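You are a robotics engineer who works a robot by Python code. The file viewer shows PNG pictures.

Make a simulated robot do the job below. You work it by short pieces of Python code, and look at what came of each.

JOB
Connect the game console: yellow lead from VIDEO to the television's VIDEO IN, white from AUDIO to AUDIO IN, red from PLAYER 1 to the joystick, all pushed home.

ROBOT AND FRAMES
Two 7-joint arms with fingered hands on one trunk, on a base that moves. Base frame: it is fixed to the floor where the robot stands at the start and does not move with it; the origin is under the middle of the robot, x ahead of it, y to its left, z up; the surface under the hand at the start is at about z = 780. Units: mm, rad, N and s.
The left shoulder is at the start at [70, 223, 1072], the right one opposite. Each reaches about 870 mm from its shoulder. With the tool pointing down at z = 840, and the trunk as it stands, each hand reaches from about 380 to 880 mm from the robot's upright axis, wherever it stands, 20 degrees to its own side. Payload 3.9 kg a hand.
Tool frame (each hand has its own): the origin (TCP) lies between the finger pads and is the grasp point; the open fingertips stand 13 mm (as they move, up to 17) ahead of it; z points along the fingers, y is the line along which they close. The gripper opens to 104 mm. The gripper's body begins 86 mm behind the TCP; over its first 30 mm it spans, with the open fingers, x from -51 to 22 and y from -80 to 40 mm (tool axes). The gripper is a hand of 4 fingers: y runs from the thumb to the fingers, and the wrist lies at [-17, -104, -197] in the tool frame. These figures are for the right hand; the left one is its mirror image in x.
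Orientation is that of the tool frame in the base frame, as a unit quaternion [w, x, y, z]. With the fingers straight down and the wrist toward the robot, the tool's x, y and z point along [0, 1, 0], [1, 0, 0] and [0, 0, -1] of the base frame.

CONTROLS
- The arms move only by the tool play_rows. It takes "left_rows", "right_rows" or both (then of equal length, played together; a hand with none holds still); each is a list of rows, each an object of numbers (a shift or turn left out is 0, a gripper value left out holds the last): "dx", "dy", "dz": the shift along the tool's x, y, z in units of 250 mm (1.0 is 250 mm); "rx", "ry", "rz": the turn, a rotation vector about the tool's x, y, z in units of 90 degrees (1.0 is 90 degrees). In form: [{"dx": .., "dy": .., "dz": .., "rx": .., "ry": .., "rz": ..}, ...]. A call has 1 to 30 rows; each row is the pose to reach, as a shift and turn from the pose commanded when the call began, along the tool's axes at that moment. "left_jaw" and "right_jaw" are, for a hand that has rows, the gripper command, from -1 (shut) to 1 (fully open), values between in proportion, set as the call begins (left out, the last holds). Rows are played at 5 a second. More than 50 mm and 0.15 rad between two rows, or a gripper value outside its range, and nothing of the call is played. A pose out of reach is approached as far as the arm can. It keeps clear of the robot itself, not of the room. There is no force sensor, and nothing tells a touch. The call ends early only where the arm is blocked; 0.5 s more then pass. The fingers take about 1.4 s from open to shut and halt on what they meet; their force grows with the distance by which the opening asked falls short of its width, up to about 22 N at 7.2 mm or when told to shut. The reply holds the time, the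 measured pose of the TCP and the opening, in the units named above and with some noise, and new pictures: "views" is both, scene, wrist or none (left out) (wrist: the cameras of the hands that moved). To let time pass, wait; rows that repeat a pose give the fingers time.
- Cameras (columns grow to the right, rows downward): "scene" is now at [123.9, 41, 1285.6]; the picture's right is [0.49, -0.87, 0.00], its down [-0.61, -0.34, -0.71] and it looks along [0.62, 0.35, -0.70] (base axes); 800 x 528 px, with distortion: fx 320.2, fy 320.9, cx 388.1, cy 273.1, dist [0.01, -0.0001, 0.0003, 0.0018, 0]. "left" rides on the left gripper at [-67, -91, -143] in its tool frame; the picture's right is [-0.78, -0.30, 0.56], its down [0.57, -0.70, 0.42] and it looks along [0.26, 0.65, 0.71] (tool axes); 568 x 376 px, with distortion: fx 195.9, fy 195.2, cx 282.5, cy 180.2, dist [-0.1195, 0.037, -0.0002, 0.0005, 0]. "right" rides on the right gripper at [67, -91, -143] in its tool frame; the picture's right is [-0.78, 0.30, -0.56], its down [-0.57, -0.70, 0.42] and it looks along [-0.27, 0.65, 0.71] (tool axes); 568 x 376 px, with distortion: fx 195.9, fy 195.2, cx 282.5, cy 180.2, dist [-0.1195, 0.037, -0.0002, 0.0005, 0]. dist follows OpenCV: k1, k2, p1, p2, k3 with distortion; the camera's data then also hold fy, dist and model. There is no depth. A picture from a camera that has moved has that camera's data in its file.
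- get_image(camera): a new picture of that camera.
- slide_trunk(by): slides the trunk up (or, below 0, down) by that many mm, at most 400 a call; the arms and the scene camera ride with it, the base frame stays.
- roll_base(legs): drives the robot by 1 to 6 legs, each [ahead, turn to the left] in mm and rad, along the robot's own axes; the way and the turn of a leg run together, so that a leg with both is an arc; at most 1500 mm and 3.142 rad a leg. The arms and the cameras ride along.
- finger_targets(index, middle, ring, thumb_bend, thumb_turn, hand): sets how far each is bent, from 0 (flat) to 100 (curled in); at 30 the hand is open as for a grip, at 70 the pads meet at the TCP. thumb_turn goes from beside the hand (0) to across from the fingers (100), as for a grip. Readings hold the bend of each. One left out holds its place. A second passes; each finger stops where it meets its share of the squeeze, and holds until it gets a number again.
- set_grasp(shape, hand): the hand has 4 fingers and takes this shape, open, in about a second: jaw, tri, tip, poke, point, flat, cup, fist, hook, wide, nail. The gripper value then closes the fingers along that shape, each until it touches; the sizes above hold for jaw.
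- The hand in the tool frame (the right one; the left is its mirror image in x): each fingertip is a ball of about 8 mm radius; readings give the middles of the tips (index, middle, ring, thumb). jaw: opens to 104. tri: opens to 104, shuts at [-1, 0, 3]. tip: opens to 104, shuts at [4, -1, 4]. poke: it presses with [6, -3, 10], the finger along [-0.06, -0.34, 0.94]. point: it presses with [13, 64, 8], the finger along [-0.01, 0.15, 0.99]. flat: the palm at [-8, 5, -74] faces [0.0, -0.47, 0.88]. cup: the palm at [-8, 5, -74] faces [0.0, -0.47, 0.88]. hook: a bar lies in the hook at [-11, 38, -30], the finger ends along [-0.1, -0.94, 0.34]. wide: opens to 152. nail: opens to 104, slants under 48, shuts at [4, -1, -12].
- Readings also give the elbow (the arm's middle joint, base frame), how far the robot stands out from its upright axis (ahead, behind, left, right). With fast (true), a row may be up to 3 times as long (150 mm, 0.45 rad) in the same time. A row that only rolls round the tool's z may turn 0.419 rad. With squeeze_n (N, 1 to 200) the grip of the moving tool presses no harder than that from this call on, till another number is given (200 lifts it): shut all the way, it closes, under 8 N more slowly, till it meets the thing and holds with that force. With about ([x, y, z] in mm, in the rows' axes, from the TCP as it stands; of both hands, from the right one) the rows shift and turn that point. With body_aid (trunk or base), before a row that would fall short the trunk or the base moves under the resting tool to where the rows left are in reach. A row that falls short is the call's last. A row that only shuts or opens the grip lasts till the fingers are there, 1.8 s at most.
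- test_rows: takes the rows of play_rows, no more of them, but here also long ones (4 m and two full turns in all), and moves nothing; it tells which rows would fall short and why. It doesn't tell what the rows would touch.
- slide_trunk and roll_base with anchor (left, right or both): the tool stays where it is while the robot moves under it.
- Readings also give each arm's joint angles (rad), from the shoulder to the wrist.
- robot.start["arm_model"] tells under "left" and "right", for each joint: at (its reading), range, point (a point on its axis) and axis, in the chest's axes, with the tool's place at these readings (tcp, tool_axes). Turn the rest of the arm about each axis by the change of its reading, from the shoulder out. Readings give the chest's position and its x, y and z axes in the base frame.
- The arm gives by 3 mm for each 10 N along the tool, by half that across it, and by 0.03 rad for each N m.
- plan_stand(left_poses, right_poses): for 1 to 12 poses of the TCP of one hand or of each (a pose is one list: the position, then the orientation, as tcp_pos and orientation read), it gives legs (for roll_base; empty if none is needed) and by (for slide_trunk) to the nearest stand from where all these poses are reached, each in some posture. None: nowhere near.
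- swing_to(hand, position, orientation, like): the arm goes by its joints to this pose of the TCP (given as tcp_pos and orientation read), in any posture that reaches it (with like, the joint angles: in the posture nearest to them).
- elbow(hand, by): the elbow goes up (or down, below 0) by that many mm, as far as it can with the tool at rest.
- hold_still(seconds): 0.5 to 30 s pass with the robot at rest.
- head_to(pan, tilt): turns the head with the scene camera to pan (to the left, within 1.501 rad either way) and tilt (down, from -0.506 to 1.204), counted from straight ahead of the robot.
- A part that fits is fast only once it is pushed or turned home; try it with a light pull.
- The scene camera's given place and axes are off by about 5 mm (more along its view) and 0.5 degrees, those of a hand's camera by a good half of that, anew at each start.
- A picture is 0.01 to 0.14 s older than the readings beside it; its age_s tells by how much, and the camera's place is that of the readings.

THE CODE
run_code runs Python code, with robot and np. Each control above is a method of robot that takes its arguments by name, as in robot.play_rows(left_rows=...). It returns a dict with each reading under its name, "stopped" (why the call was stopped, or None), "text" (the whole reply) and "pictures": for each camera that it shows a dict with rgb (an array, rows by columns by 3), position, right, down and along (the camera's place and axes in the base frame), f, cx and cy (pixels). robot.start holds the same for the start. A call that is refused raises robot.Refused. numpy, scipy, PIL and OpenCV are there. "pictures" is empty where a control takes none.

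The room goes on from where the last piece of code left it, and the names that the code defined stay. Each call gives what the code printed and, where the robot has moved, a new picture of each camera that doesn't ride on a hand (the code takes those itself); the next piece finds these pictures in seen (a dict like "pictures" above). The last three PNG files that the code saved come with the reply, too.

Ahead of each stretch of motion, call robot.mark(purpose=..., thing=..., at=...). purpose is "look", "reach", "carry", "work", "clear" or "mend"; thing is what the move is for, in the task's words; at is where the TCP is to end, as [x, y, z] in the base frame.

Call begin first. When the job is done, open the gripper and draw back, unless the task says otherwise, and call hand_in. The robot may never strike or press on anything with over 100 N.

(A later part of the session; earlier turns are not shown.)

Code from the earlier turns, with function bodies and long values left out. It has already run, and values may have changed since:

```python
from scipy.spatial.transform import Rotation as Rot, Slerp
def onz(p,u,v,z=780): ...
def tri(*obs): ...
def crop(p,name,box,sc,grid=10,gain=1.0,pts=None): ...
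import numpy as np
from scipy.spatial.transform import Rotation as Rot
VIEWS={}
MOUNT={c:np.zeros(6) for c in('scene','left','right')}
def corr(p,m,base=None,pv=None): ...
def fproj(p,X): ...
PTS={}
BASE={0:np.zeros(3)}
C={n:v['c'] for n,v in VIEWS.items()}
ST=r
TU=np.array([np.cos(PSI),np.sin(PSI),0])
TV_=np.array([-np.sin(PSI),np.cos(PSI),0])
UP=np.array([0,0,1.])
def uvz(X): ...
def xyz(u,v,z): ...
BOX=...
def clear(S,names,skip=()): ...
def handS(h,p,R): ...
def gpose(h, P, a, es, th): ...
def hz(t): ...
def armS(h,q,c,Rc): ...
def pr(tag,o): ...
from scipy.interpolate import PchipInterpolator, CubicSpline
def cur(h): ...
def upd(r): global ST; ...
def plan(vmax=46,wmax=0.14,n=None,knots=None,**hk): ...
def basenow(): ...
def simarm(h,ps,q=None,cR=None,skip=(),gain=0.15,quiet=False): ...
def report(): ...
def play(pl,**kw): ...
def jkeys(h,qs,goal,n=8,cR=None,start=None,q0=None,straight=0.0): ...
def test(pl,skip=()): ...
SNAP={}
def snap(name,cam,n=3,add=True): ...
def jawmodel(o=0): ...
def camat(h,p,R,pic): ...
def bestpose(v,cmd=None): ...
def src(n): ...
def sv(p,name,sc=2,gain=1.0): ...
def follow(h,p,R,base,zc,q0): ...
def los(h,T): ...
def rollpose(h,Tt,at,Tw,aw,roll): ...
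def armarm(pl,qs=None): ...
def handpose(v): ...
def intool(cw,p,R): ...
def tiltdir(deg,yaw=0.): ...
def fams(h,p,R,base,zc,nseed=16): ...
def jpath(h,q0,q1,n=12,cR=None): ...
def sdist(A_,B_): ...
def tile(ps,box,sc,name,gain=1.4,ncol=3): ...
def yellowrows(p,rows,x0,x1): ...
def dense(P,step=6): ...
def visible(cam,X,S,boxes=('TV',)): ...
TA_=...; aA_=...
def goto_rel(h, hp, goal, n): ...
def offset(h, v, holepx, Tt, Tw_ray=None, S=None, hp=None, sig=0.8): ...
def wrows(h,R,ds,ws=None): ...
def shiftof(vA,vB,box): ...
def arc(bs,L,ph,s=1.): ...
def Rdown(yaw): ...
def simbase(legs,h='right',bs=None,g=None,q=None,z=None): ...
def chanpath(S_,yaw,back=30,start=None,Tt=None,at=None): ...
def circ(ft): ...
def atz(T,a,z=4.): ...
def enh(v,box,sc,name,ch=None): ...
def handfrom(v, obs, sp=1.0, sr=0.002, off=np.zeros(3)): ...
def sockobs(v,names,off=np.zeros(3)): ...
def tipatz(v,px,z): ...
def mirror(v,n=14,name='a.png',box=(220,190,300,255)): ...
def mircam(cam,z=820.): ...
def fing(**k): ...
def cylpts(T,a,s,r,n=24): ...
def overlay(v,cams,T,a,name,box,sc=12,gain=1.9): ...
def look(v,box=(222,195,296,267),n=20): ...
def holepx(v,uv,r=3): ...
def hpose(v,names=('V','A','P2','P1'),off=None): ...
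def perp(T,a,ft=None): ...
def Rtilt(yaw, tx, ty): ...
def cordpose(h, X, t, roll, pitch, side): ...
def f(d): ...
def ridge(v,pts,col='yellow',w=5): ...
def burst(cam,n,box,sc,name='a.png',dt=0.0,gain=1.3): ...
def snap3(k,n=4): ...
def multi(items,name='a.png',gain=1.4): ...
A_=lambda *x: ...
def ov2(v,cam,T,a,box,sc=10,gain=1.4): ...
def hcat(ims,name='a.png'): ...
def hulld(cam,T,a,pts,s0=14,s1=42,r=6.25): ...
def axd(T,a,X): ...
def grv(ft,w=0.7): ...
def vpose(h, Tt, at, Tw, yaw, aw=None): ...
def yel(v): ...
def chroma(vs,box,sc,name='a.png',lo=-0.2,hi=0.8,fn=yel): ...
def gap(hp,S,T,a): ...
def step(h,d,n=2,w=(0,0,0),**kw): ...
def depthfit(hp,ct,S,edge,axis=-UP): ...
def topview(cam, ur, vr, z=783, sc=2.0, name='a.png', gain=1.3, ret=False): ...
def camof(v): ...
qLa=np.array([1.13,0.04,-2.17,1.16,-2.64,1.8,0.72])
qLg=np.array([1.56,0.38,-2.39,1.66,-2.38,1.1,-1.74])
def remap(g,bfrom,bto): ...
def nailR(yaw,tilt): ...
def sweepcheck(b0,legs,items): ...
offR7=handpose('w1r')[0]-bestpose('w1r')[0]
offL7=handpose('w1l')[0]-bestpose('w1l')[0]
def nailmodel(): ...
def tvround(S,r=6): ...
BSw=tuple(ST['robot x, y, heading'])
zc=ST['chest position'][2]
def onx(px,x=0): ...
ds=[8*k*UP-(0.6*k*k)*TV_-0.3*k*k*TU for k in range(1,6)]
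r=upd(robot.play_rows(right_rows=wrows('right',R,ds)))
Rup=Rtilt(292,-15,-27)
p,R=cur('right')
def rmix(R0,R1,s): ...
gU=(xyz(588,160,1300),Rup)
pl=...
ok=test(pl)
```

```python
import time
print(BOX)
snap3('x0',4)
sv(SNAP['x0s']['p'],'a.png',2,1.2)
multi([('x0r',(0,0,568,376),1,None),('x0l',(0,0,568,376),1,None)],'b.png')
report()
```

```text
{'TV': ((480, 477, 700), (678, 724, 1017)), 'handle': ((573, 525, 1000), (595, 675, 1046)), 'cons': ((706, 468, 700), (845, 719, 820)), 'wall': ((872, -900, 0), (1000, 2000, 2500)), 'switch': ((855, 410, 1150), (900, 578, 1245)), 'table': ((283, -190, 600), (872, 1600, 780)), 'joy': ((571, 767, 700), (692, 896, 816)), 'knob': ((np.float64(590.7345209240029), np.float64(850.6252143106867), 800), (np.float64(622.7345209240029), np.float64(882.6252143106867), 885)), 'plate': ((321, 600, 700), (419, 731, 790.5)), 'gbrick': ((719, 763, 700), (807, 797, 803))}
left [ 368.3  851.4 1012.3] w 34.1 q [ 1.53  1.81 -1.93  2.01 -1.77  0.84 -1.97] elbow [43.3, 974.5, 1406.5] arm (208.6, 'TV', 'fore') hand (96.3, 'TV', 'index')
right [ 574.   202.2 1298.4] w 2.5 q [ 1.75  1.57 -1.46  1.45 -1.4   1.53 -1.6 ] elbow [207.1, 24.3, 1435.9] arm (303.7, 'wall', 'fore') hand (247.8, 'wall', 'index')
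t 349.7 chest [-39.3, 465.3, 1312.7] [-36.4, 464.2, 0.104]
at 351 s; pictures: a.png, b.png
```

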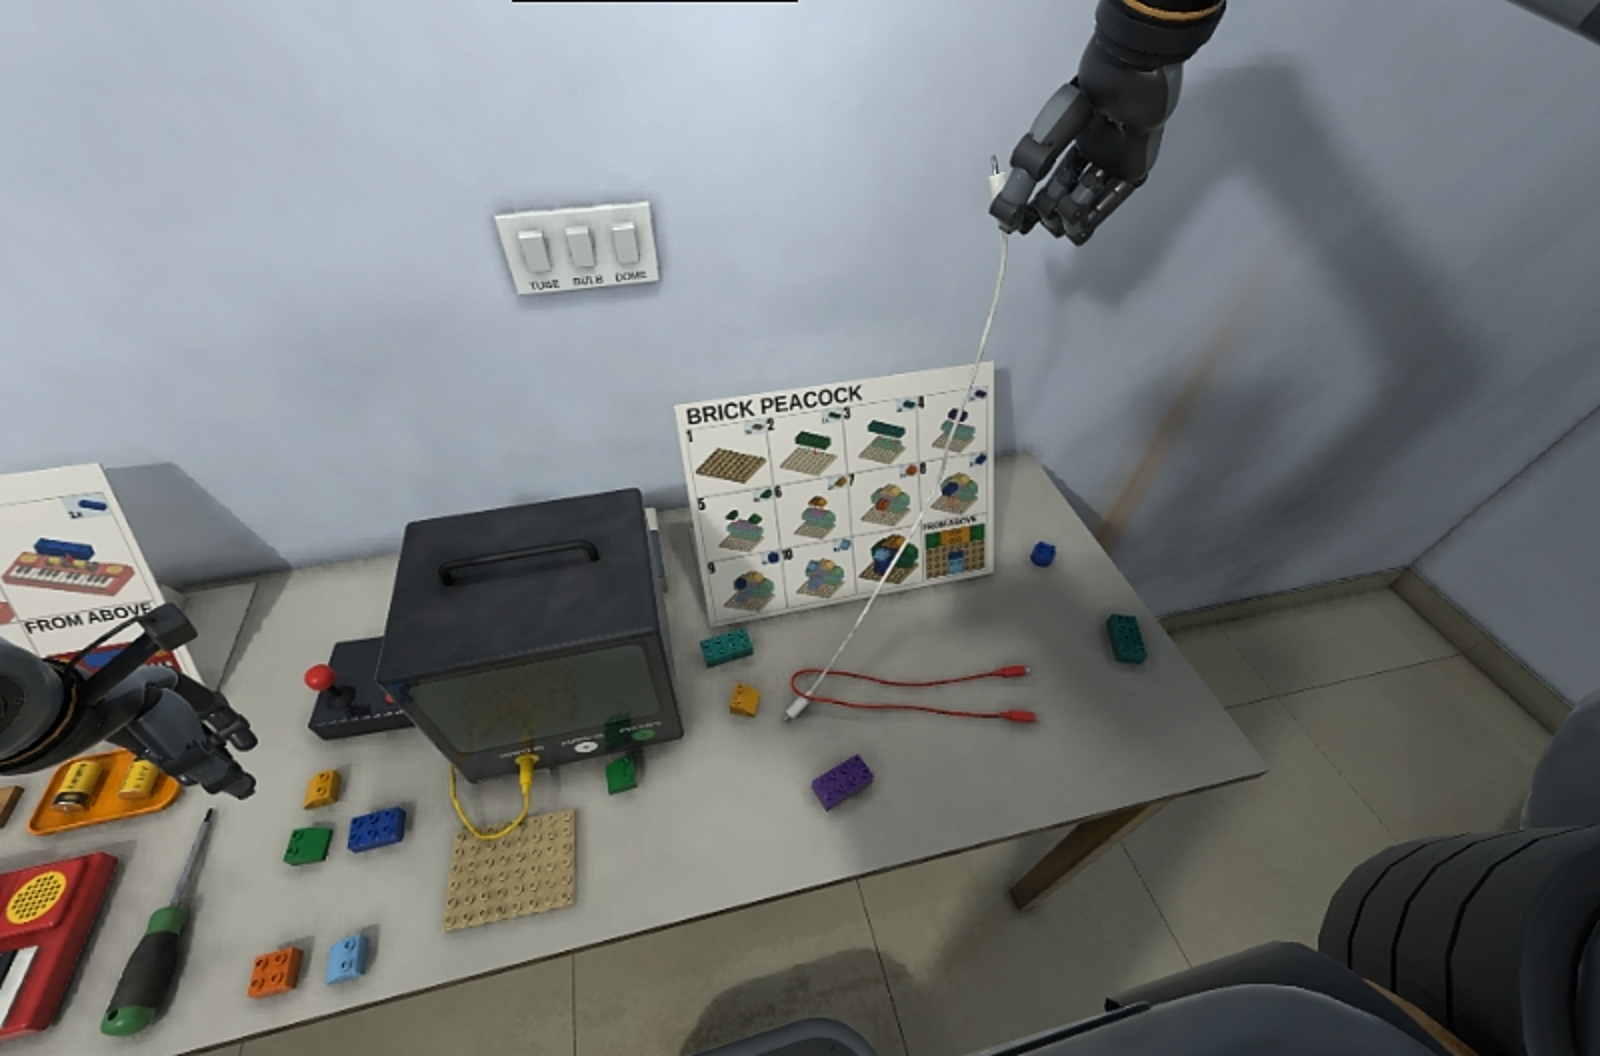

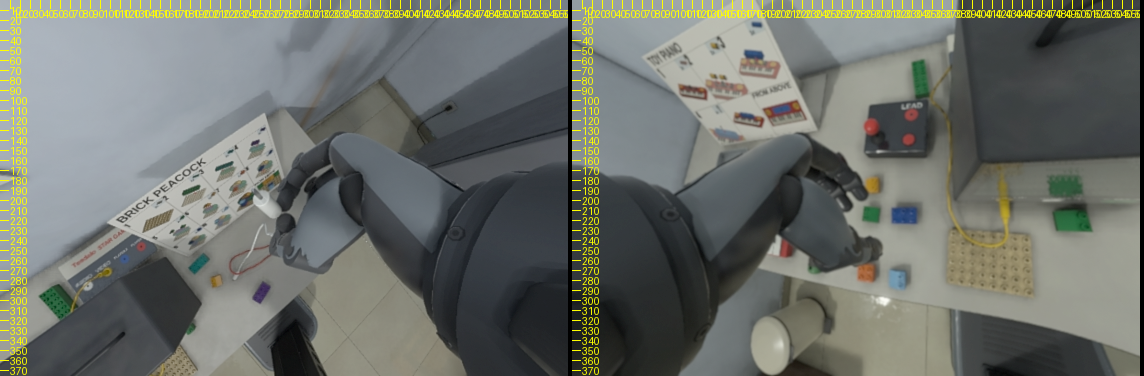

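```python
snap3('x0',12)
multi([('x0s',(375,310,445,375),12,None),('x0r',(220,235,275,295),12,None)],'a.png',1.2)
```

```text
at 351 s; pictures: a.png
```

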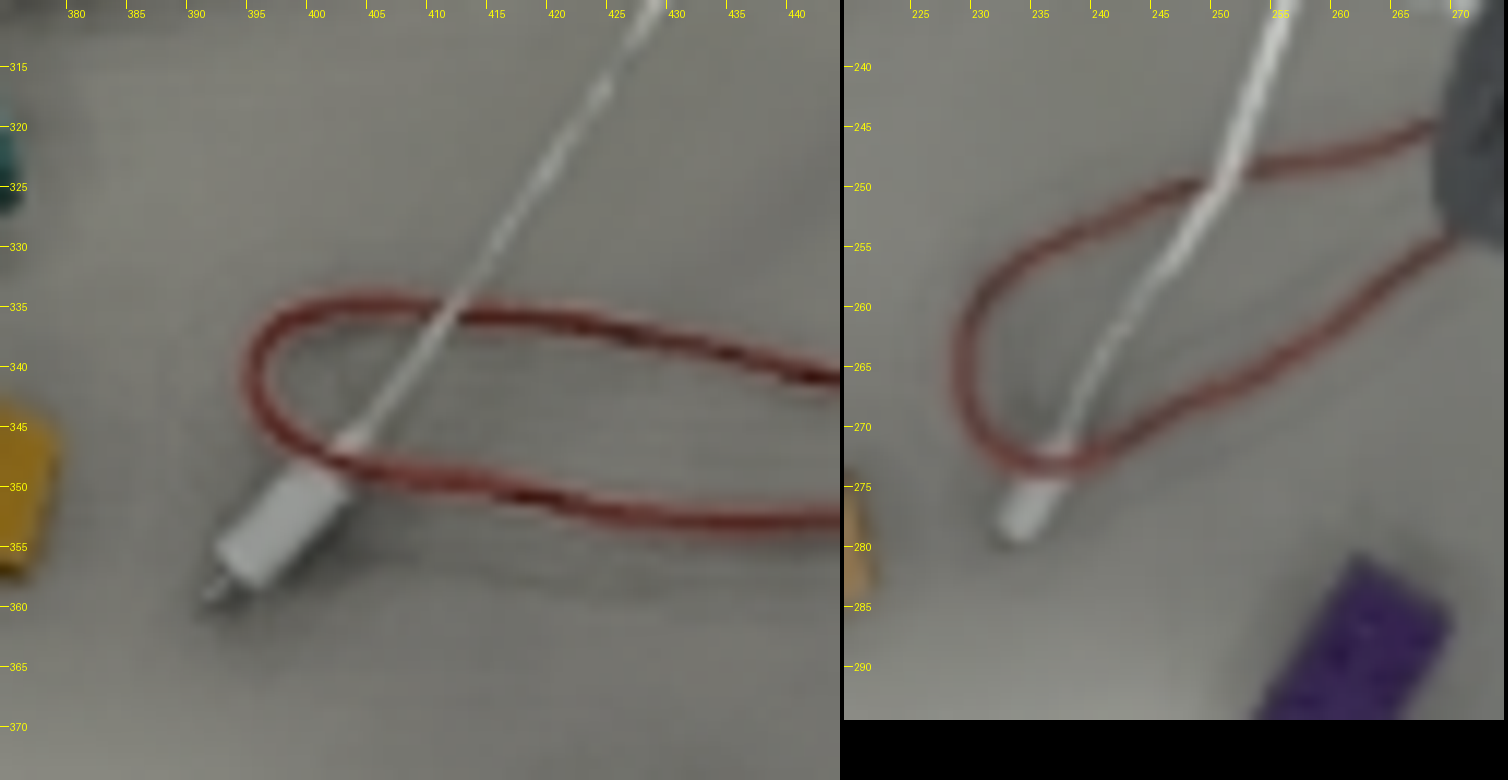

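```python
cS=VIEWS['w1s']['c'];cS=dict(cS);cS['rgb']=SNAP['x0s']['p']['rgb']
print(SNAP['x0s']['p']['position'],VIEWS['w1s']['p']['position'],SNAP['x0s']['p']['along'],VIEWS['w1s']['p']['along'])
cR_=C['x0r']
for a,b in [((394.5,356.7),(233.5,278.5)),((402,348),(236.5,273.2)),((395.7,340),(229.5,265))]:
    X,e=tri((cS,*a),(cR_,*b));print(uvz(X).round(1),e)
print(uvz(onz(cS,391.8,359,781)))
print(uvz(cur('right')[0]))
```

```text
[  91.2  459.5 1520.6] [  91.3  459.2 1520.8] [ 0.65 -0.1  -0.75] [ 0.65 -0.1  -0.75]
[480.3 347.  792.2] [array([-0.4, -0.1]), array([ 0.3, -0.1])]
[490.5 325.6 808.5] [array([-0.3, -0.1]), array([ 0.2, -0. ])]
[523.8 331.6 791.3] [array([0.2, 0.1]), array([-0.1,  0. ])]
[480.73 352.54 781.  ]
[ 587.85  157.45 1298.4 ]
at 351 s; pictures: none, as the robot has not moved
```

```python
g=(xyz(570,235,1425),Rtilt(291,-15,-27))
pl=plan(right=[g],n=9);ok=test(pl)
if ok:
    robot.mark(purpose='carry',thing='white lead',at=g[0].tolist());play(pl)
    snap3('x1',4)
    multi([('x1s',(360,200,540,400),4,None),('x1r',(180,170,330,330),5,None)],'a.png',1.2)
```

```text
right 9 rows hand (248.9, 'wall', 'index', 0) arm (304.9, 'wall', 'fore', 0) marg (0.18, 6, 8) self 179.9 q [ 1.99  1.37 -1.38  1.3  -1.39  1.82 -1.47] elbow [ 240.   70. 1480.]
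['every row is in reach']
right err [0.27 0.55 1.2 ] mrad [ 0.46 -5.99 -1.52]
["right joints allow a turn about the tool's z of: [0.873, -1.396]"]
at 356 s; pictures: scene, a.png
```

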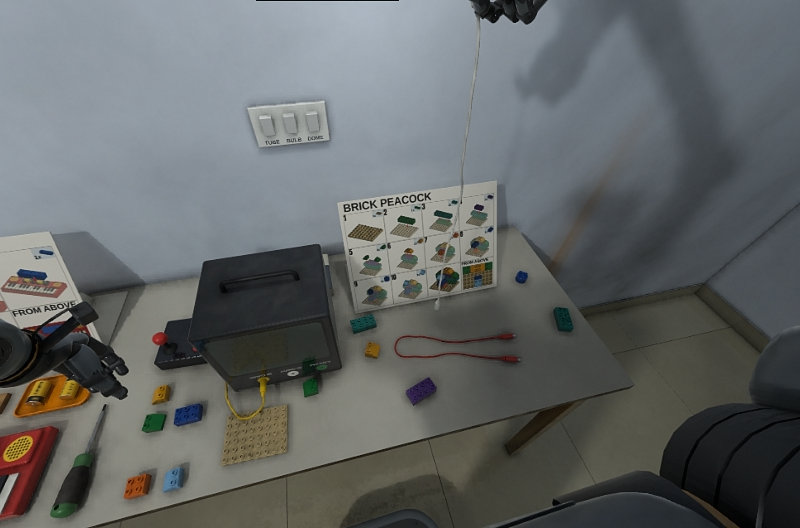

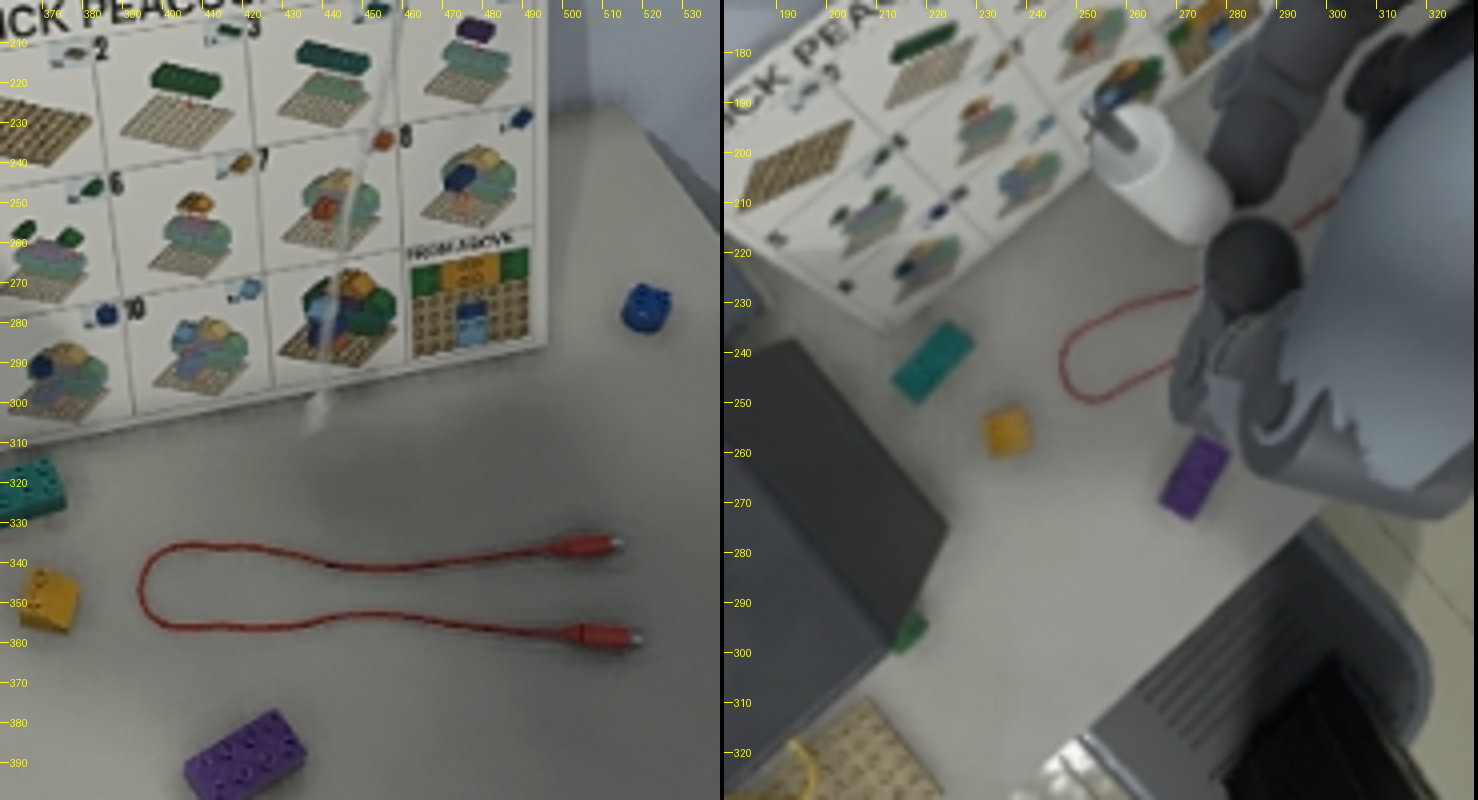

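```python
import linecache
ks=[k for k in linecache.cache if not k.startswith('/')]
print(len(ks),ks[:3],ks[-3:])
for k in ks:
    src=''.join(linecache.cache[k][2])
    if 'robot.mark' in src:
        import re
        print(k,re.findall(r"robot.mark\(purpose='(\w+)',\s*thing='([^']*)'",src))
```

```text
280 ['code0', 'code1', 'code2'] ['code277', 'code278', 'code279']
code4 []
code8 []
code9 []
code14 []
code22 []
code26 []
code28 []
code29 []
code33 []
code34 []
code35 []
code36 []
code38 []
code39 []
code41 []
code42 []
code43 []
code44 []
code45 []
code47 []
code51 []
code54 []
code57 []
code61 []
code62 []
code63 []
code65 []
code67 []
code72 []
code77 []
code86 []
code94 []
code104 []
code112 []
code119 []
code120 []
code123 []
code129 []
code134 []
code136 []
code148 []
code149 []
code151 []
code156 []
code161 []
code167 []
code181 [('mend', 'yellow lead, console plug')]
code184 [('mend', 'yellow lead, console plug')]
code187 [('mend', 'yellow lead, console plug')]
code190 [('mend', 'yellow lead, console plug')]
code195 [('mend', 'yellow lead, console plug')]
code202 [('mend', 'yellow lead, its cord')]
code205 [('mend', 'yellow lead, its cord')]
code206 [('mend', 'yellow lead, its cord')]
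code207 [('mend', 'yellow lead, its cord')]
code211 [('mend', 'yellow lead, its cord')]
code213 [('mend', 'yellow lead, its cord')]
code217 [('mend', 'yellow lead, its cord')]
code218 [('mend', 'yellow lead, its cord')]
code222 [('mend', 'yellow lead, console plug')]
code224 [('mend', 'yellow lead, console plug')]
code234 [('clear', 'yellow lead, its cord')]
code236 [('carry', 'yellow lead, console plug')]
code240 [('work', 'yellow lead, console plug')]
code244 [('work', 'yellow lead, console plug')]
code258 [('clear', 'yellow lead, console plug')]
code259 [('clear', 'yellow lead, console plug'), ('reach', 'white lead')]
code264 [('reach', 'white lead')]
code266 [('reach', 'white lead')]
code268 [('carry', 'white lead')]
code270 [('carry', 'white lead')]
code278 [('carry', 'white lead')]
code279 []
at 356 s; pictures: none, as the robot has not moved
```

```python
ps=[robot.get_image(camera='scene')['pictures']['scene'] for _ in range(8)]
tile(ps,(410,275,470,325),6,'a.png',1.3,4)
print(ps[0]['position'],ps[0]['along'])
pR,RR=cur('right');print(uvz(pR))
for z in (800,820,840): print(z,uvz(onz(cS,436,308,z)).round())
HS,HN=jawmodel(7)
for (u,v) in ((410,420),(400,450),(390,480)):
    P=xyz(u,v,780+30)
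    for yaw in (240,260,280):
        g=gpose('left',P,-UP,hz(np.radians(yaw)),np.radians(56))
        o=follow('left',*g,BSw,1313,qLg);print(u,v,yaw,clear(handS('left',*g),HN),end=' ');pr('',o[:1])
gA=rollpose('left',TA_,aA_,PTS['AIN'],tiltdir(4.5),np.radians(6));print(uvz(gA[0]),clear(handS('left',*gA),HN));pr('',follow('left',*gA,BSw,1313,qLa)[:1])
print(uvz(gA[1].T),uvz(gA[0]+gA[1]@[17,-104,-197]))
```

```text
[  91.3  459.6 1520.5] [ 0.65 -0.1  -0.75]
[ 570.31  235.53 1426.2 ]
800 [589. 203. 800.]
820 [576. 210. 820.]
840 [564. 217. 840.]
410 420 240 (17.5, 'table', 'index')  (145.7, 'TV', 'fore') 94.0 0.34 2 [ 1.49 -0.06 -2.09  1.45 -2.49  1.32 -1.57] [ 300.  608. 1259.]
410 420 260 (17.5, 'table', 'index')  (133.7, 'TV', 'fore') 85.5 0.35 2 [ 1.29 -0.05 -1.89  1.26 -2.49  1.54 -1.62] [ 287.  622. 1211.]
410 420 280 (17.5, 'table', 'index')  (124.6, 'TV', 'fore') 70.2 0.29 2 [ 1.15 -0.11 -1.73  1.03 -2.5   1.7  -1.59] [ 268.  612. 1180.]
400 450 240 (17.5, 'table', 'index')  (149.3, 'TV', 'fore') 99.2 0.34 5 [ 1.5  -0.01 -2.13  1.56 -2.52  1.34 -1.5 ] [ 306.  622. 1265.]
400 450 260 (17.5, 'table', 'index')  (135.5, 'TV', 'fore') 93.6 0.41 5 [ 1.33  0.01 -1.96  1.38 -2.46  1.53 -1.53] [ 296.  636. 1224.]
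400 450 280 (17.5, 'table', 'index')  (121.6, 'TV', 'fore') 83.5 0.35 6 [ 1.25 -0.05 -1.87  1.16 -2.34  1.65 -1.47] [ 285.  624. 1204.]
390 480 240 (17.5, 'table', 'index')  (156.7, 'TV', 'fore') 97.6 0.35 3 [ 1.56 -0.01 -2.21  1.64 -2.5   1.32 -1.38] [ 308.  617. 1280.]
390 480 260 (17.5, 'table', 'index')  (140.2, 'TV', 'fore') 100.0 0.44 5 [ 1.38  0.05 -2.03  1.49 -2.42  1.52 -1.44] [ 303.  645. 1239.]
390 480 280 (17.5, 'table', 'index')  (123.4, 'TV', 'fore') 92.9 0.4 6 [ 1.33  0.   -1.97  1.28 -2.23  1.61 -1.37] [ 296.  634. 1224.]
[450.28 586.62 818.42] (0.7, 'plate', 'ring')
 (43.2, 'table', 'fore') 72.6 0.22 6 [ 1.2  -0.1  -2.35  1.09 -2.28  1.79  0.89] [ 270.  623. 1178.]
[[-0.42  0.04 -0.91]
 [-0.15  0.98  0.12]
 [ 0.9   0.18 -0.41]] [282.04 449.45 871.26]
at 358 s; pictures: a.png
```

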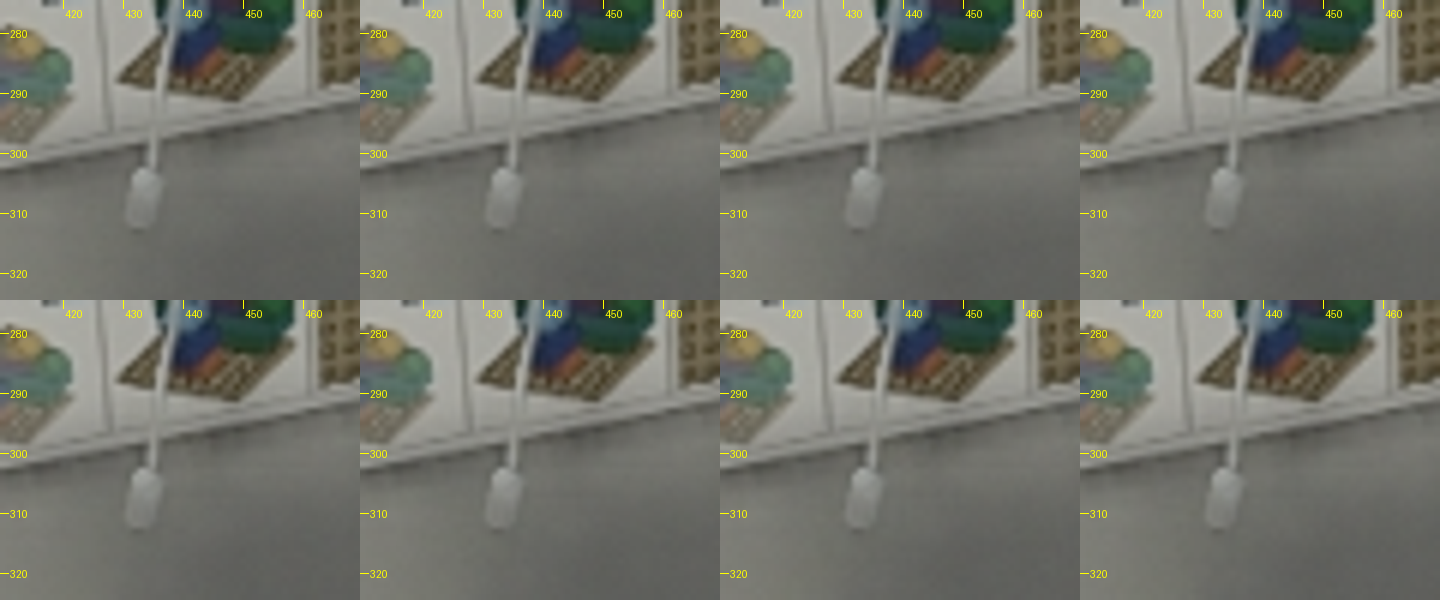

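```python
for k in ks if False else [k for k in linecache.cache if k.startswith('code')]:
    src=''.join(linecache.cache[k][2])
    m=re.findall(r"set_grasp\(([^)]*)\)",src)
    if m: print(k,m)
print([k for k in ST.keys()])
print(ST['left_fingertips'],ST['left_bend'],ST['right_fingertips'],ST['right_bend'])
print(robot.start['text'][:3000])
```

```text
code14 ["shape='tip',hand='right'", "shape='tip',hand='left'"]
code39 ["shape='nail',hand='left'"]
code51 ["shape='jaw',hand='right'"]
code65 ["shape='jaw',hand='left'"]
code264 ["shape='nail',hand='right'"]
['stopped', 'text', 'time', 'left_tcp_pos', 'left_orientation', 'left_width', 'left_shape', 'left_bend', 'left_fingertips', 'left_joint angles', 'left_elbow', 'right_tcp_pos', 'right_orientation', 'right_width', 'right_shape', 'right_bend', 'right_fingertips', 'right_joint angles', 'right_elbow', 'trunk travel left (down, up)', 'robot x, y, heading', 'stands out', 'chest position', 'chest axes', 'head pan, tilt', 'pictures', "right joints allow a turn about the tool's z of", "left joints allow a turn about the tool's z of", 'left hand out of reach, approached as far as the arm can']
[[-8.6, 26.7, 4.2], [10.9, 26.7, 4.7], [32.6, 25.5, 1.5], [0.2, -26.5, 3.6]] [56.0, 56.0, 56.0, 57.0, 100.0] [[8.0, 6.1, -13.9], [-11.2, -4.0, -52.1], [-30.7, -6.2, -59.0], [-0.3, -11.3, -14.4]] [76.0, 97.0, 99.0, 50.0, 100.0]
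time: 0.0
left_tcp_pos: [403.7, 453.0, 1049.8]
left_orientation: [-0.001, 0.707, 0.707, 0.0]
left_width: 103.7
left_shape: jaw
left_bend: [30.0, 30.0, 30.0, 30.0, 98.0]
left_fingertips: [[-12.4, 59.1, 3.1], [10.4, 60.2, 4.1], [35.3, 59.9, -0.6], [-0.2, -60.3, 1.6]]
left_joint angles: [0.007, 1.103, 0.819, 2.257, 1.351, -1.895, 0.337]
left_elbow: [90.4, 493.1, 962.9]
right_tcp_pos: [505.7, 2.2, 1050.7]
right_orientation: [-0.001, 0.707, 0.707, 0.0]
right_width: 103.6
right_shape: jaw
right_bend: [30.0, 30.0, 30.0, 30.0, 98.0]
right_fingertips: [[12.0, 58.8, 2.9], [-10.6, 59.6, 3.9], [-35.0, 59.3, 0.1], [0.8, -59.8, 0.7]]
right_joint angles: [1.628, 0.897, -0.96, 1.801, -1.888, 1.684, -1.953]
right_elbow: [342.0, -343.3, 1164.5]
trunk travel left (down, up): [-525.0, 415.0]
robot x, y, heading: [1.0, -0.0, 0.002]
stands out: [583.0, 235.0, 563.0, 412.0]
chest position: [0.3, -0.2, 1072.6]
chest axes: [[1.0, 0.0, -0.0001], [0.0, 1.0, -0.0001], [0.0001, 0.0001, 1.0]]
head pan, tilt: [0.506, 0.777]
at 358 s; pictures: none, as the robot has not moved
```

```python
pR,RR=cur('right');qR=np.array(ST['right_joint angles'])
HS,HN=nailmodel()
for (u,v,z) in ((445,420,1440),(425,460,1440),(410,490,1440),(425,490,1430)):
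    for Rr in ((290,-15,-28),(300,-15,-28),(300,-15,-35)):
        g=(xyz(u,v,z),Rtilt(*Rr));print(u,v,z,Rr,end='');pr('',follow('right',*g,BSw,1313,qR)[:1])
HS,HN=jawmodel(15)
for (u,v) in ((410,450),(405,475)):
    for yaw in (245,260):
        g=gpose('left',xyz(u,v,860),-UP,hz(np.radians(yaw)),np.radians(50));pr('L',follow('left',*g,BSw,1313,qLg)[:1])
```

```text
445 420 1440 (290, -15, -28) (447.0, 'wall', 'fore') 147.2 0.35 6 [ 2.6   1.19 -1.9   1.65 -0.94  1.66 -0.98] [ 193.  128. 1574.]
445 420 1440 (300, -15, -28) (442.1, 'wall', 'fore') 150.4 0.38 6 [ 2.58  1.22 -1.89  1.65 -0.94  1.62 -1.16] [ 195.  120. 1568.]
445 420 1440 (300, -15, -35) (429.1, 'wall', 'fore') 156.3 0.42 6 [ 2.53  1.27 -1.87  1.65 -0.87  1.59 -1.18] [ 199.  107. 1556.]
425 460 1440 (290, -15, -28) (467.0, 'wall', 'fore') 137.4 0.35 6 [ 2.59  1.1  -1.83  1.64 -0.91  1.66 -0.88] [ 200.  150. 1582.]
425 460 1440 (300, -15, -28) (462.1, 'wall', 'fore') 140.9 0.38 6 [ 2.57  1.13 -1.82  1.65 -0.91  1.62 -1.06] [ 202.  142. 1576.]
425 460 1440 (300, -15, -35) (449.1, 'wall', 'fore') 147.6 0.43 6 [ 2.52  1.19 -1.8   1.66 -0.85  1.58 -1.08] [ 207.  127. 1565.]
410 490 1440 (290, -15, -28) (482.0, 'wall', 'fore') 123.8 0.34 6 [ 2.58  1.03 -1.77  1.62 -0.89  1.66 -0.8 ] [ 207.  170. 1586.]
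410 490 1440 (300, -15, -28) (477.1, 'wall', 'fore') 131.2 0.38 6 [ 2.55  1.06 -1.75  1.64 -0.9   1.63 -0.98] [ 210.  161. 1581.]
410 490 1440 (300, -15, -35) (464.1, 'wall', 'fore') 140.1 0.43 6 [ 2.5   1.12 -1.74  1.66 -0.84  1.57 -1.  ] [ 215.  144. 1570.]
425 490 1430 (290, -15, -28) (467.0, 'wall', 'fore') 128.2 0.37 6 [ 2.55  1.02 -1.78  1.61 -0.91  1.64 -0.82] [ 214.  172. 1583.]
425 490 1430 (300, -15, -28) (462.1, 'wall', 'fore') 131.9 0.4 6 [ 2.53  1.05 -1.77  1.62 -0.92  1.6  -1.  ] [ 216.  163. 1578.]
425 490 1430 (300, -15, -35) (449.1, 'wall', 'fore') 139.1 0.46 6 [ 2.48  1.11 -1.75  1.64 -0.86  1.55 -1.02] [ 221.  147. 1567.]
L (156.0, 'TV', 'fore') 98.0 0.43 2 [ 1.54  0.03 -2.02  1.58 -2.43  1.51 -1.62] [ 310.  625. 1282.]
L (148.7, 'TV', 'fore') 97.6 0.38 2 [ 1.5  -0.02 -1.97  1.41 -2.29  1.6  -1.58] [ 304.  615. 1267.]
L (159.2, 'TV', 'fore') 94.2 0.44 2 [ 1.6   0.04 -2.09  1.65 -2.39  1.47 -1.53] [ 312.  623. 1298.]
L (148.0, 'TV', 'fore') 101.3 0.41 2 [ 1.55  0.01 -2.03  1.49 -2.25  1.56 -1.5 ] [ 309.  620. 1282.]
at 358 s; pictures: none, as the robot has not moved
```

```python
gR=(xyz(418,490,1435),Rtilt(295,-15,-30))
gG=gpose('left',xyz(410,475,860),-UP,hz(np.radians(255)),np.radians(50))
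gM=(xyz(352,425,945),gG[1])
o=follow('left',*gM,BSw,1313,qLg);pr('mid',o[:1]);q1=o[0]['q']
p0,R0=cur('left');print(uvz(p0))
ks=jkeys('left',[q1],gM,n=10,straight=1.0)
fP=PchipInterpolator([0,0.3,0.65,1],np.array([p0,xyz(375,710,1000),xyz(345,560,975),gM[0]]),axis=0)
ksL=[(fP(s),R) for (p,R),s in zip(ks,np.linspace(0,1,11)[1:])]
ksR=[(xyz(480,350,1435),rmix(RR,gR[1],0.5)),gR]
pl=plan(left=ksL,right=ksR,knots={'left':np.linspace(0,1,11),'right':np.array([0,0.5,1])},n=15)
print(max(np.linalg.norm(a[0]-b[0]) for a,b in zip(pl['left'],pl['left'][1:])),max(Rot.from_matrix(a[1].T@b[1]).magnitude() for a,b in zip(pl['left'],pl['left'][1:])))
HS,HN=jawmodel(15);ok=test(pl);armarm(pl)
qq=np.array(ST['left_joint angles']);c,Rc=basenow()
for i in range(0,15):
    qq=simarm('left',[pl['left'][i]],qq,quiet=True);S=np.vstack([armS('left',qq,c,Rc)[0][3:],handS('left',*pl['left'][i])])
    top=pl['right'][i][0]+xyz(-8,-15,0);cd=np.c_[np.linspace(top,top-[0,0,606],60),np.full(60,3)]
    print(i,round(sdist(S,cd)),end='; ')
```

```text
mid (232.9, 'TV', 'fore') 36.0 0.35 2 [ 1.79 -0.05 -1.89  1.67 -2.07  1.65 -1.47] [ 301.  581. 1345.]
[ 432.5   820.56 1012.3 ]
38.069325194623055 0.11466890661096961
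left 15 rows hand (39.0, 'TV', 'index', 3) arm (192.9, 'TV', 'fore', 3) marg (0.26, 6, 12) self 38.9 q [ 1.67  0.   -1.83  1.68 -2.19  1.75 -1.54] elbow [ 305.  605. 1318.]
right 15 rows hand (272.5, 'wall', 'cam', 0) arm (328.9, 'wall', 'fore', 0) marg (0.15, 6, 4) self 137.7 q [ 2.19  1.02 -1.3   1.6  -1.12  1.82 -0.78] elbow [ 268.  162. 1530.]
['every row is in reach']
arm-arm (91, 14)
0 510; 1 477; 2 428; 3 371; 4 314; 5 259; 6 209; 7 173; 8 139; 9 84; 10 40; 11 22; 12 18; 13 29; 14 35;
at 358 s; pictures: scene
```

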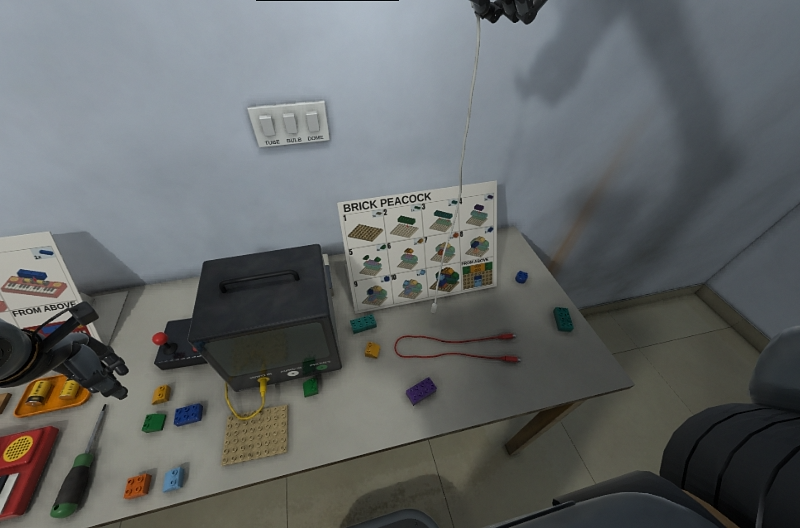

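```python
gR=(xyz(430,465,1435),Rtilt(295,-15,-30))
gG=gpose('left',xyz(422,450,860),-UP,hz(np.radians(252)),np.radians(50))
gM=(xyz(368,398,935),gG[1])
o=follow('left',*gM,BSw,1313,qLg);pr('mid',o[:1]);q1=o[0]['q']
ks=jkeys('left',[q1],gM,n=10,straight=1.0)
fP=PchipInterpolator([0,0.3,0.6,0.85,1],np.array([p0,xyz(375,705,1000),xyz(348,565,975),xyz(352,445,950),gM[0]]),axis=0)
ksL=[(fP(s),R) for (p,R),s in zip(ks,np.linspace(0,1,11)[1:])]
ksR=[(xyz(487,342,1435),rmix(RR,gR[1],0.5)),gR]
pl=plan(left=ksL,right=ksR,knots={'left':np.linspace(0,1,11),'right':np.array([0,0.5,1])},n=16)
print(max(np.linalg.norm(a[0]-b[0]) for a,b in zip(pl['left'],pl['left'][1:])))
HS,HN=jawmodel(15);ok=test(pl);armarm(pl)
qq=np.array(ST['left_joint angles']);c,Rc=basenow();dm=[]
for i in range(0,16):
    qq=simarm('left',[pl['left'][i]],qq,quiet=True);S=np.vstack([armS('left',qq,c,Rc)[0][3:],handS('left',*pl['left'][i])])
    top=pl['right'][i][0]+xyz(-8,-15,0);cd=np.c_[np.linspace(top,top-[0,0,606],60),np.full(60,3)]
    dm.append(round(sdist(S,cd)))
print(dm,clear(handS('left',*gG),HN))
if ok and min(dm)>20:
    robot.mark(purpose='carry',thing="white lead to the television's AUDIO IN",at=[float(x) for x in gR[0].round()])
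    r=play(pl,left_jaw=-0.4);report()
    snap3('x2',3);multi([('x2l',(150,60,450,330),3,None),('x2r',(150,130,350,330),3,None)],'a.png',1.3)
```

```text
mid (221.3, 'TV', 'fore') 47.4 0.32 2 [ 1.72 -0.08 -1.86  1.57 -2.16  1.65 -1.58] [ 300.  579. 1325.]
40.28980064564673
left 16 rows hand (39.0, 'TV', 'index', 3) arm (193.1, 'TV', 'fore', 3) marg (0.28, 4, 5) self 50.4 q [ 1.66 -0.06 -1.83  1.57 -2.23  1.69 -1.62] elbow [ 300.  591. 1311.]
right 16 rows hand (271.7, 'wall', 'cam', 0) arm (328.1, 'wall', 'fore', 0) marg (0.15, 6, 5) self 145.4 q [ 2.16  1.09 -1.3   1.61 -1.14  1.82 -0.84] elbow [ 264.  144. 1524.]
['every row is in reach']
arm-arm (109, 15)
[511, 481, 437, 384, 331, 280, 234, 197, 165, 113, 61, 36, 21, 25, 30, 35] (25.3, 'TV', 'ring')
left err [-1.69  1.37 -1.  ] mrad [-1.82  0.9  -0.94]
right err [ 1.64  2.2  -0.7 ] mrad [ 5.38  0.56 -2.  ]
["left joints allow a turn about the tool's z of: [1.222, -0.524]", "right joints allow a turn about the tool's z of: [4.363, -2.094]"]
left [334.6 426.5 934. ] w 31.6 q [ 1.61 -0.04 -1.8   1.59 -2.28  1.74 -1.64] elbow [303.8, 599.8, 1298.3] arm (212.3, 'TV', 'fore') hand (97.7, 'TV', 'ring')
right [ 394.6  498.9 1434.3] w 2.5 q [ 2.15  1.08 -1.28  1.61 -1.15  1.83 -0.84] elbow [269.9, 145.7, 1519.9] arm (456.3, 'wall', 'fore') hand (392.4, 'handle', 'index')
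t 362.0 chest [-38.8, 465.4, 1311.5] [-36.4, 464.2, 0.104]
at 365 s; pictures: scene, a.png
```

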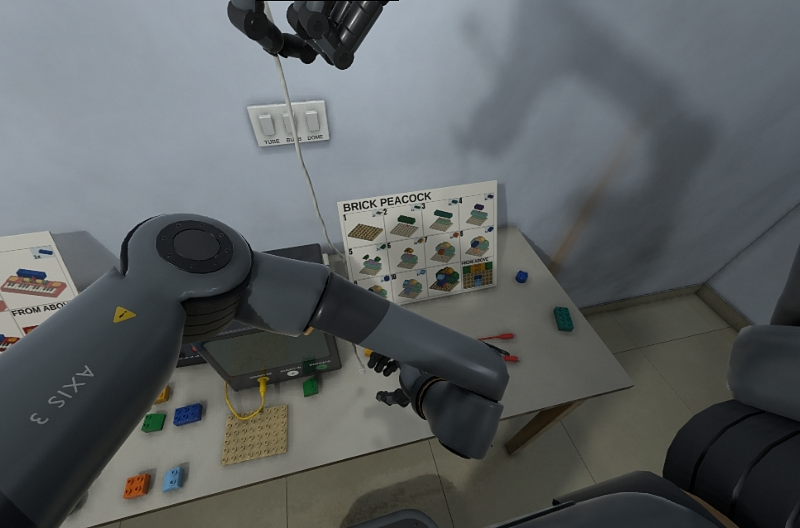

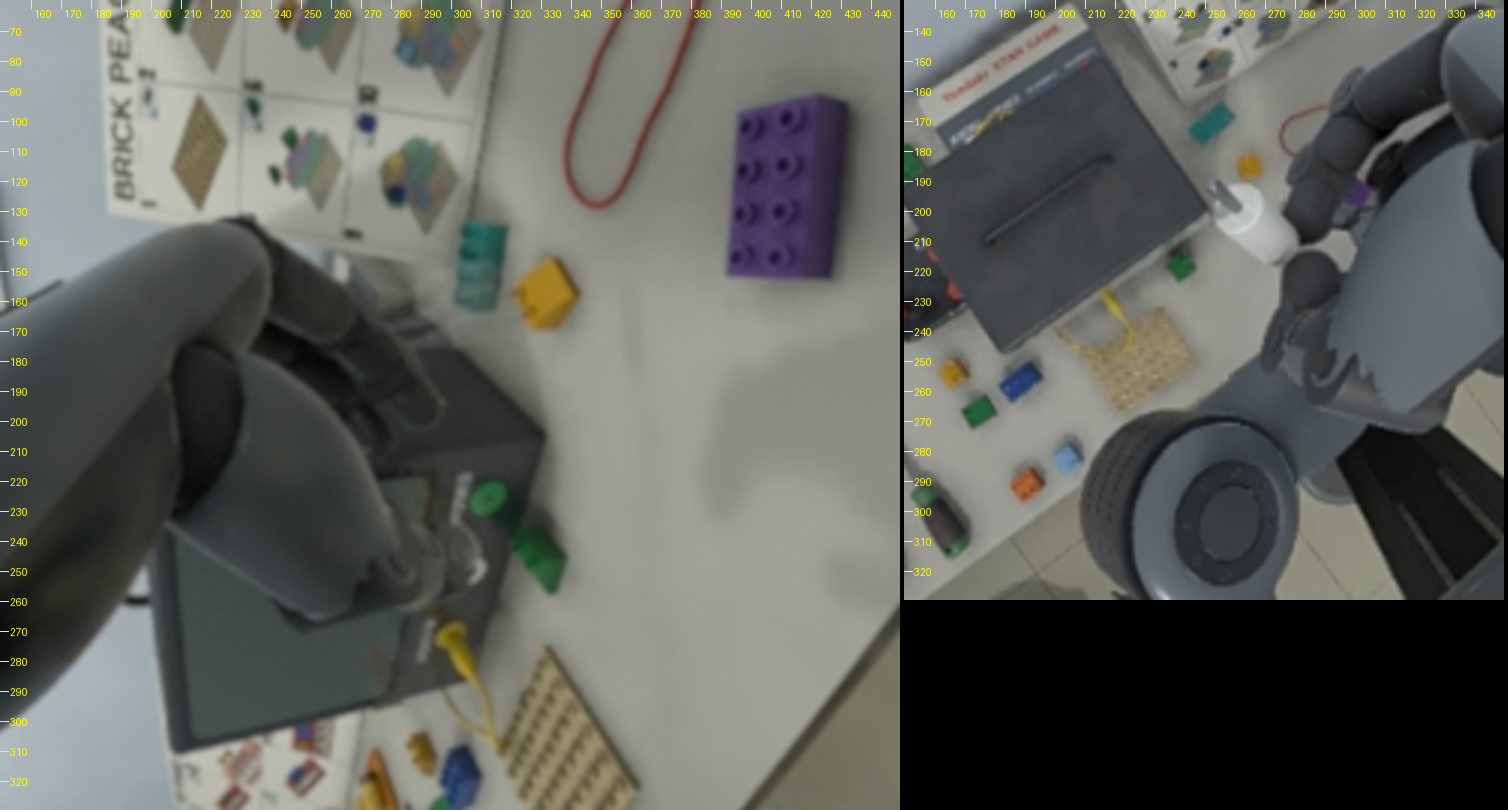

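```python
Ls=[];Ss=[]
for i in range(4):
    Ls.append(robot.get_image(camera='left')['pictures']['left']);Ss.append(robot.get_image(camera='scene')['pictures']['scene'])
tile(Ls,(280,150,380,250),4,'a.png',1.2,4);tile(Ss,(335,335,385,385),8,'b.png',1.2,4)
sv(Ls[-1],'c.png',2)
```

```text
at 368 s; pictures: a.png, b.png, c.png
```

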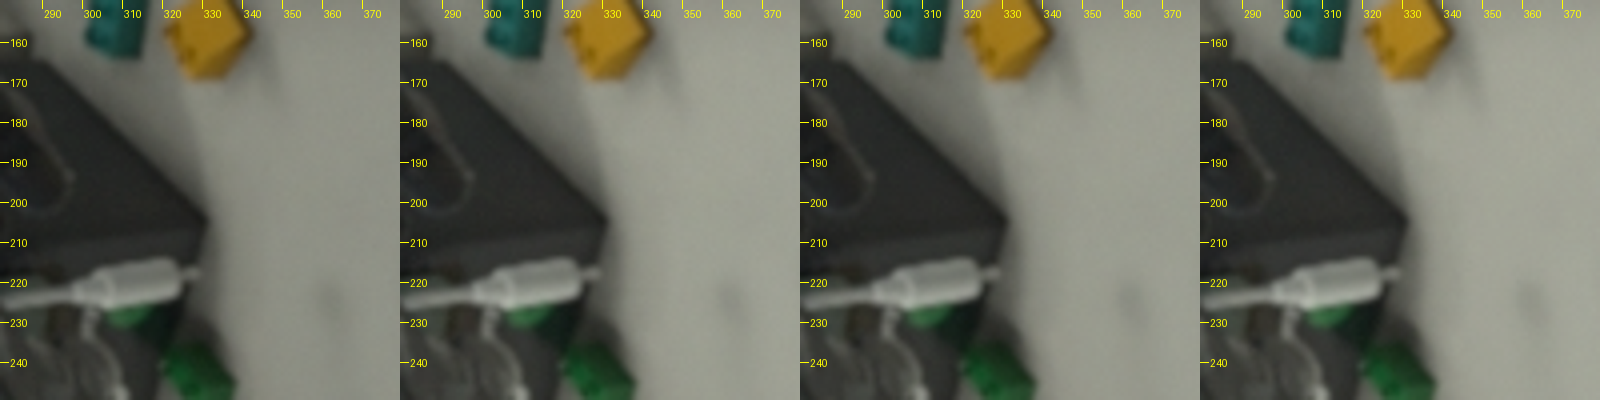

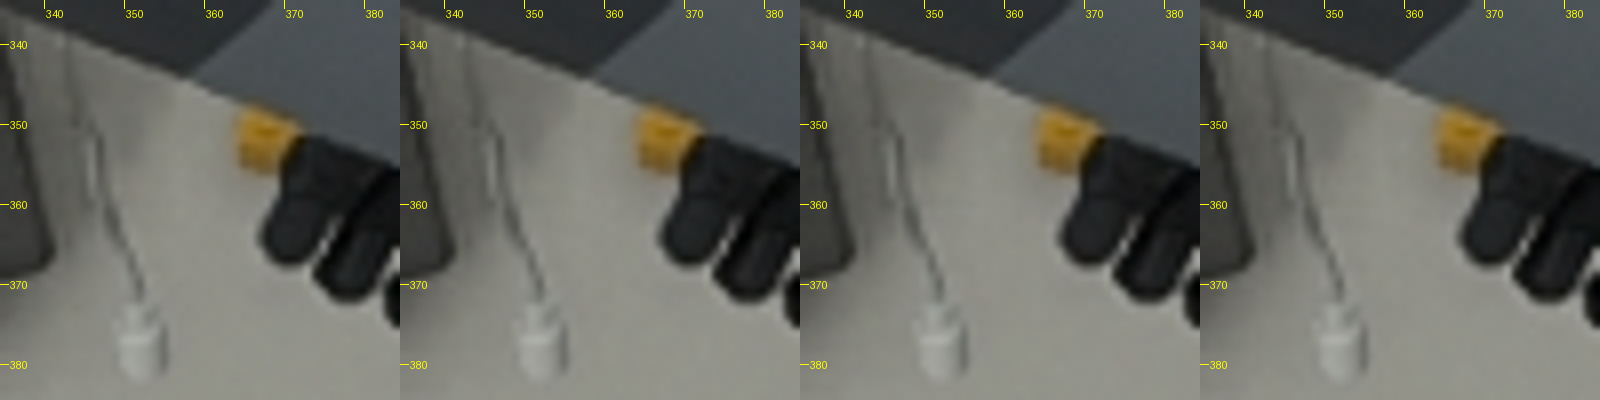

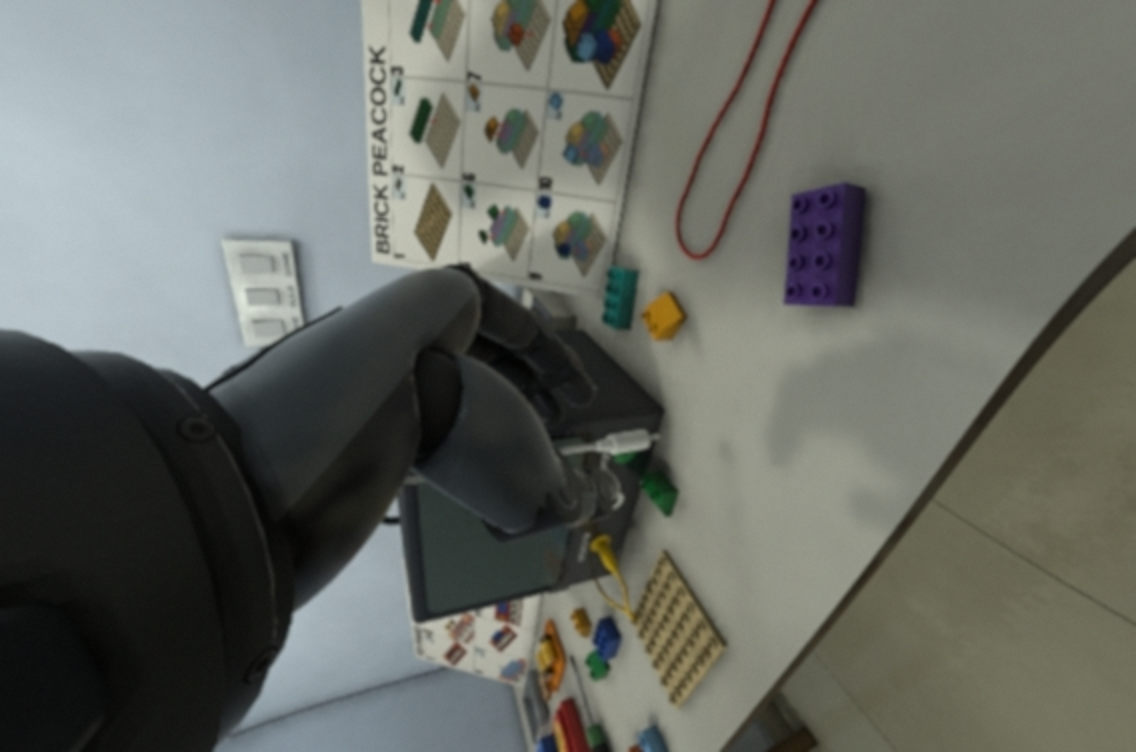

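```python
Ls=[];ts=[]
for i in range(8):
    r=robot.get_image(camera='left');Ls.append(r['pictures']['left']);ts.append(r.get('time'));time.sleep(0.15)
print(ts,r['text'][:200])
tile(Ls,(280,180,350,250),5,'a.png',1.2,4)
```

```text
[None, None, None, None, None, None, None, None] taken
at 368 s; pictures: a.png
```

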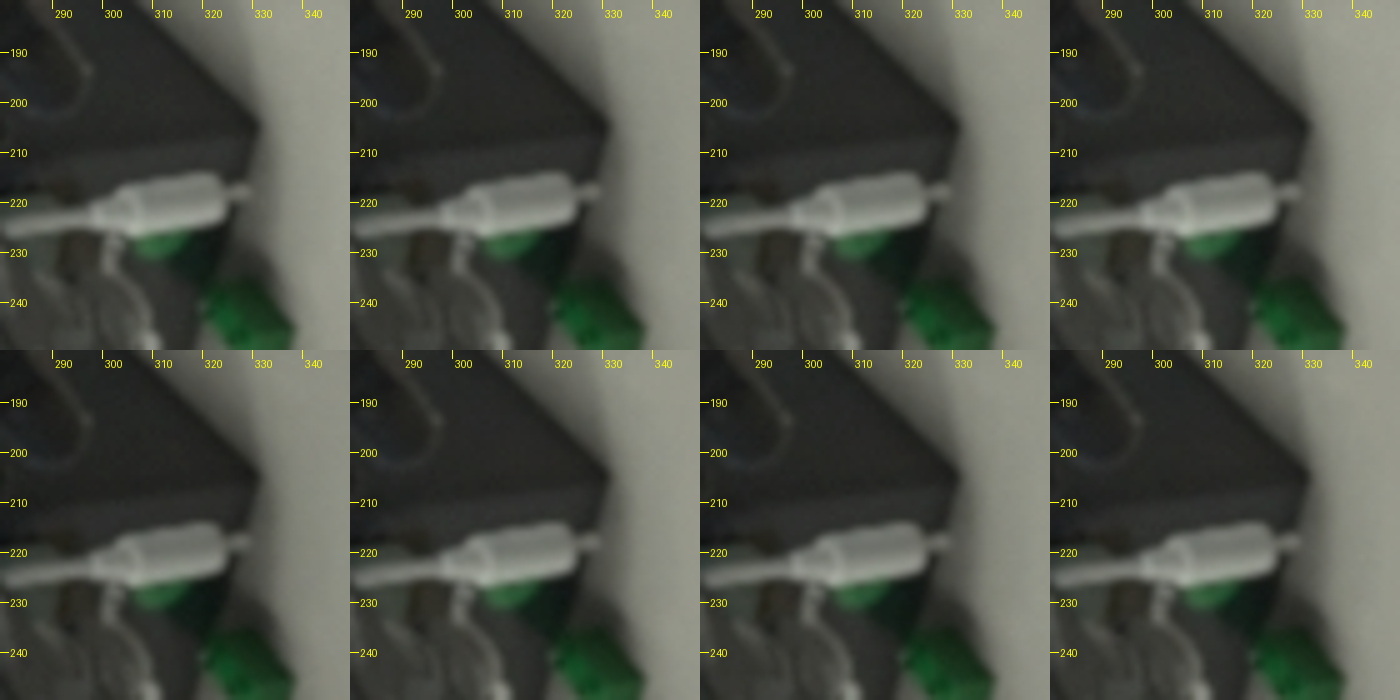

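```python
snap3('x3',8)
def scam(v,ref='w1s'):
    # scene camera of view v with the bundle corrections of view ref
    V=VIEWS[ref];return corr(SNAP[v]['p'],MOUNT['scene'],BASE[V['stand']],np.zeros(6))
def hcam(v,off):
    p,R=bestpose(v);return camat(SNAP[v]['cam'],p+off,R,SNAP[v]['p'])
cS=scam('x3s');cL=hcam('x3l',offL7)
print(fproj(cS,np.array([PTS['AIN'],PTS['purple'],PTS['orange']])),fproj(VIEWS['w1s']['c'],np.array([PTS['AIN'],PTS['purple'],PTS['orange']])))
multi([('x3l',(285,200,340,240),14,None),('x3s',(338,360,368,392),18,None)],'a.png',1.1)
```

```text
[[292.78 372.42]
 [421.36 389.28]
 [372.44 348.87]] [[292.58 373.  ]
 [420.96 389.72]
 [372.12 349.38]]
at 368 s; pictures: a.png
```

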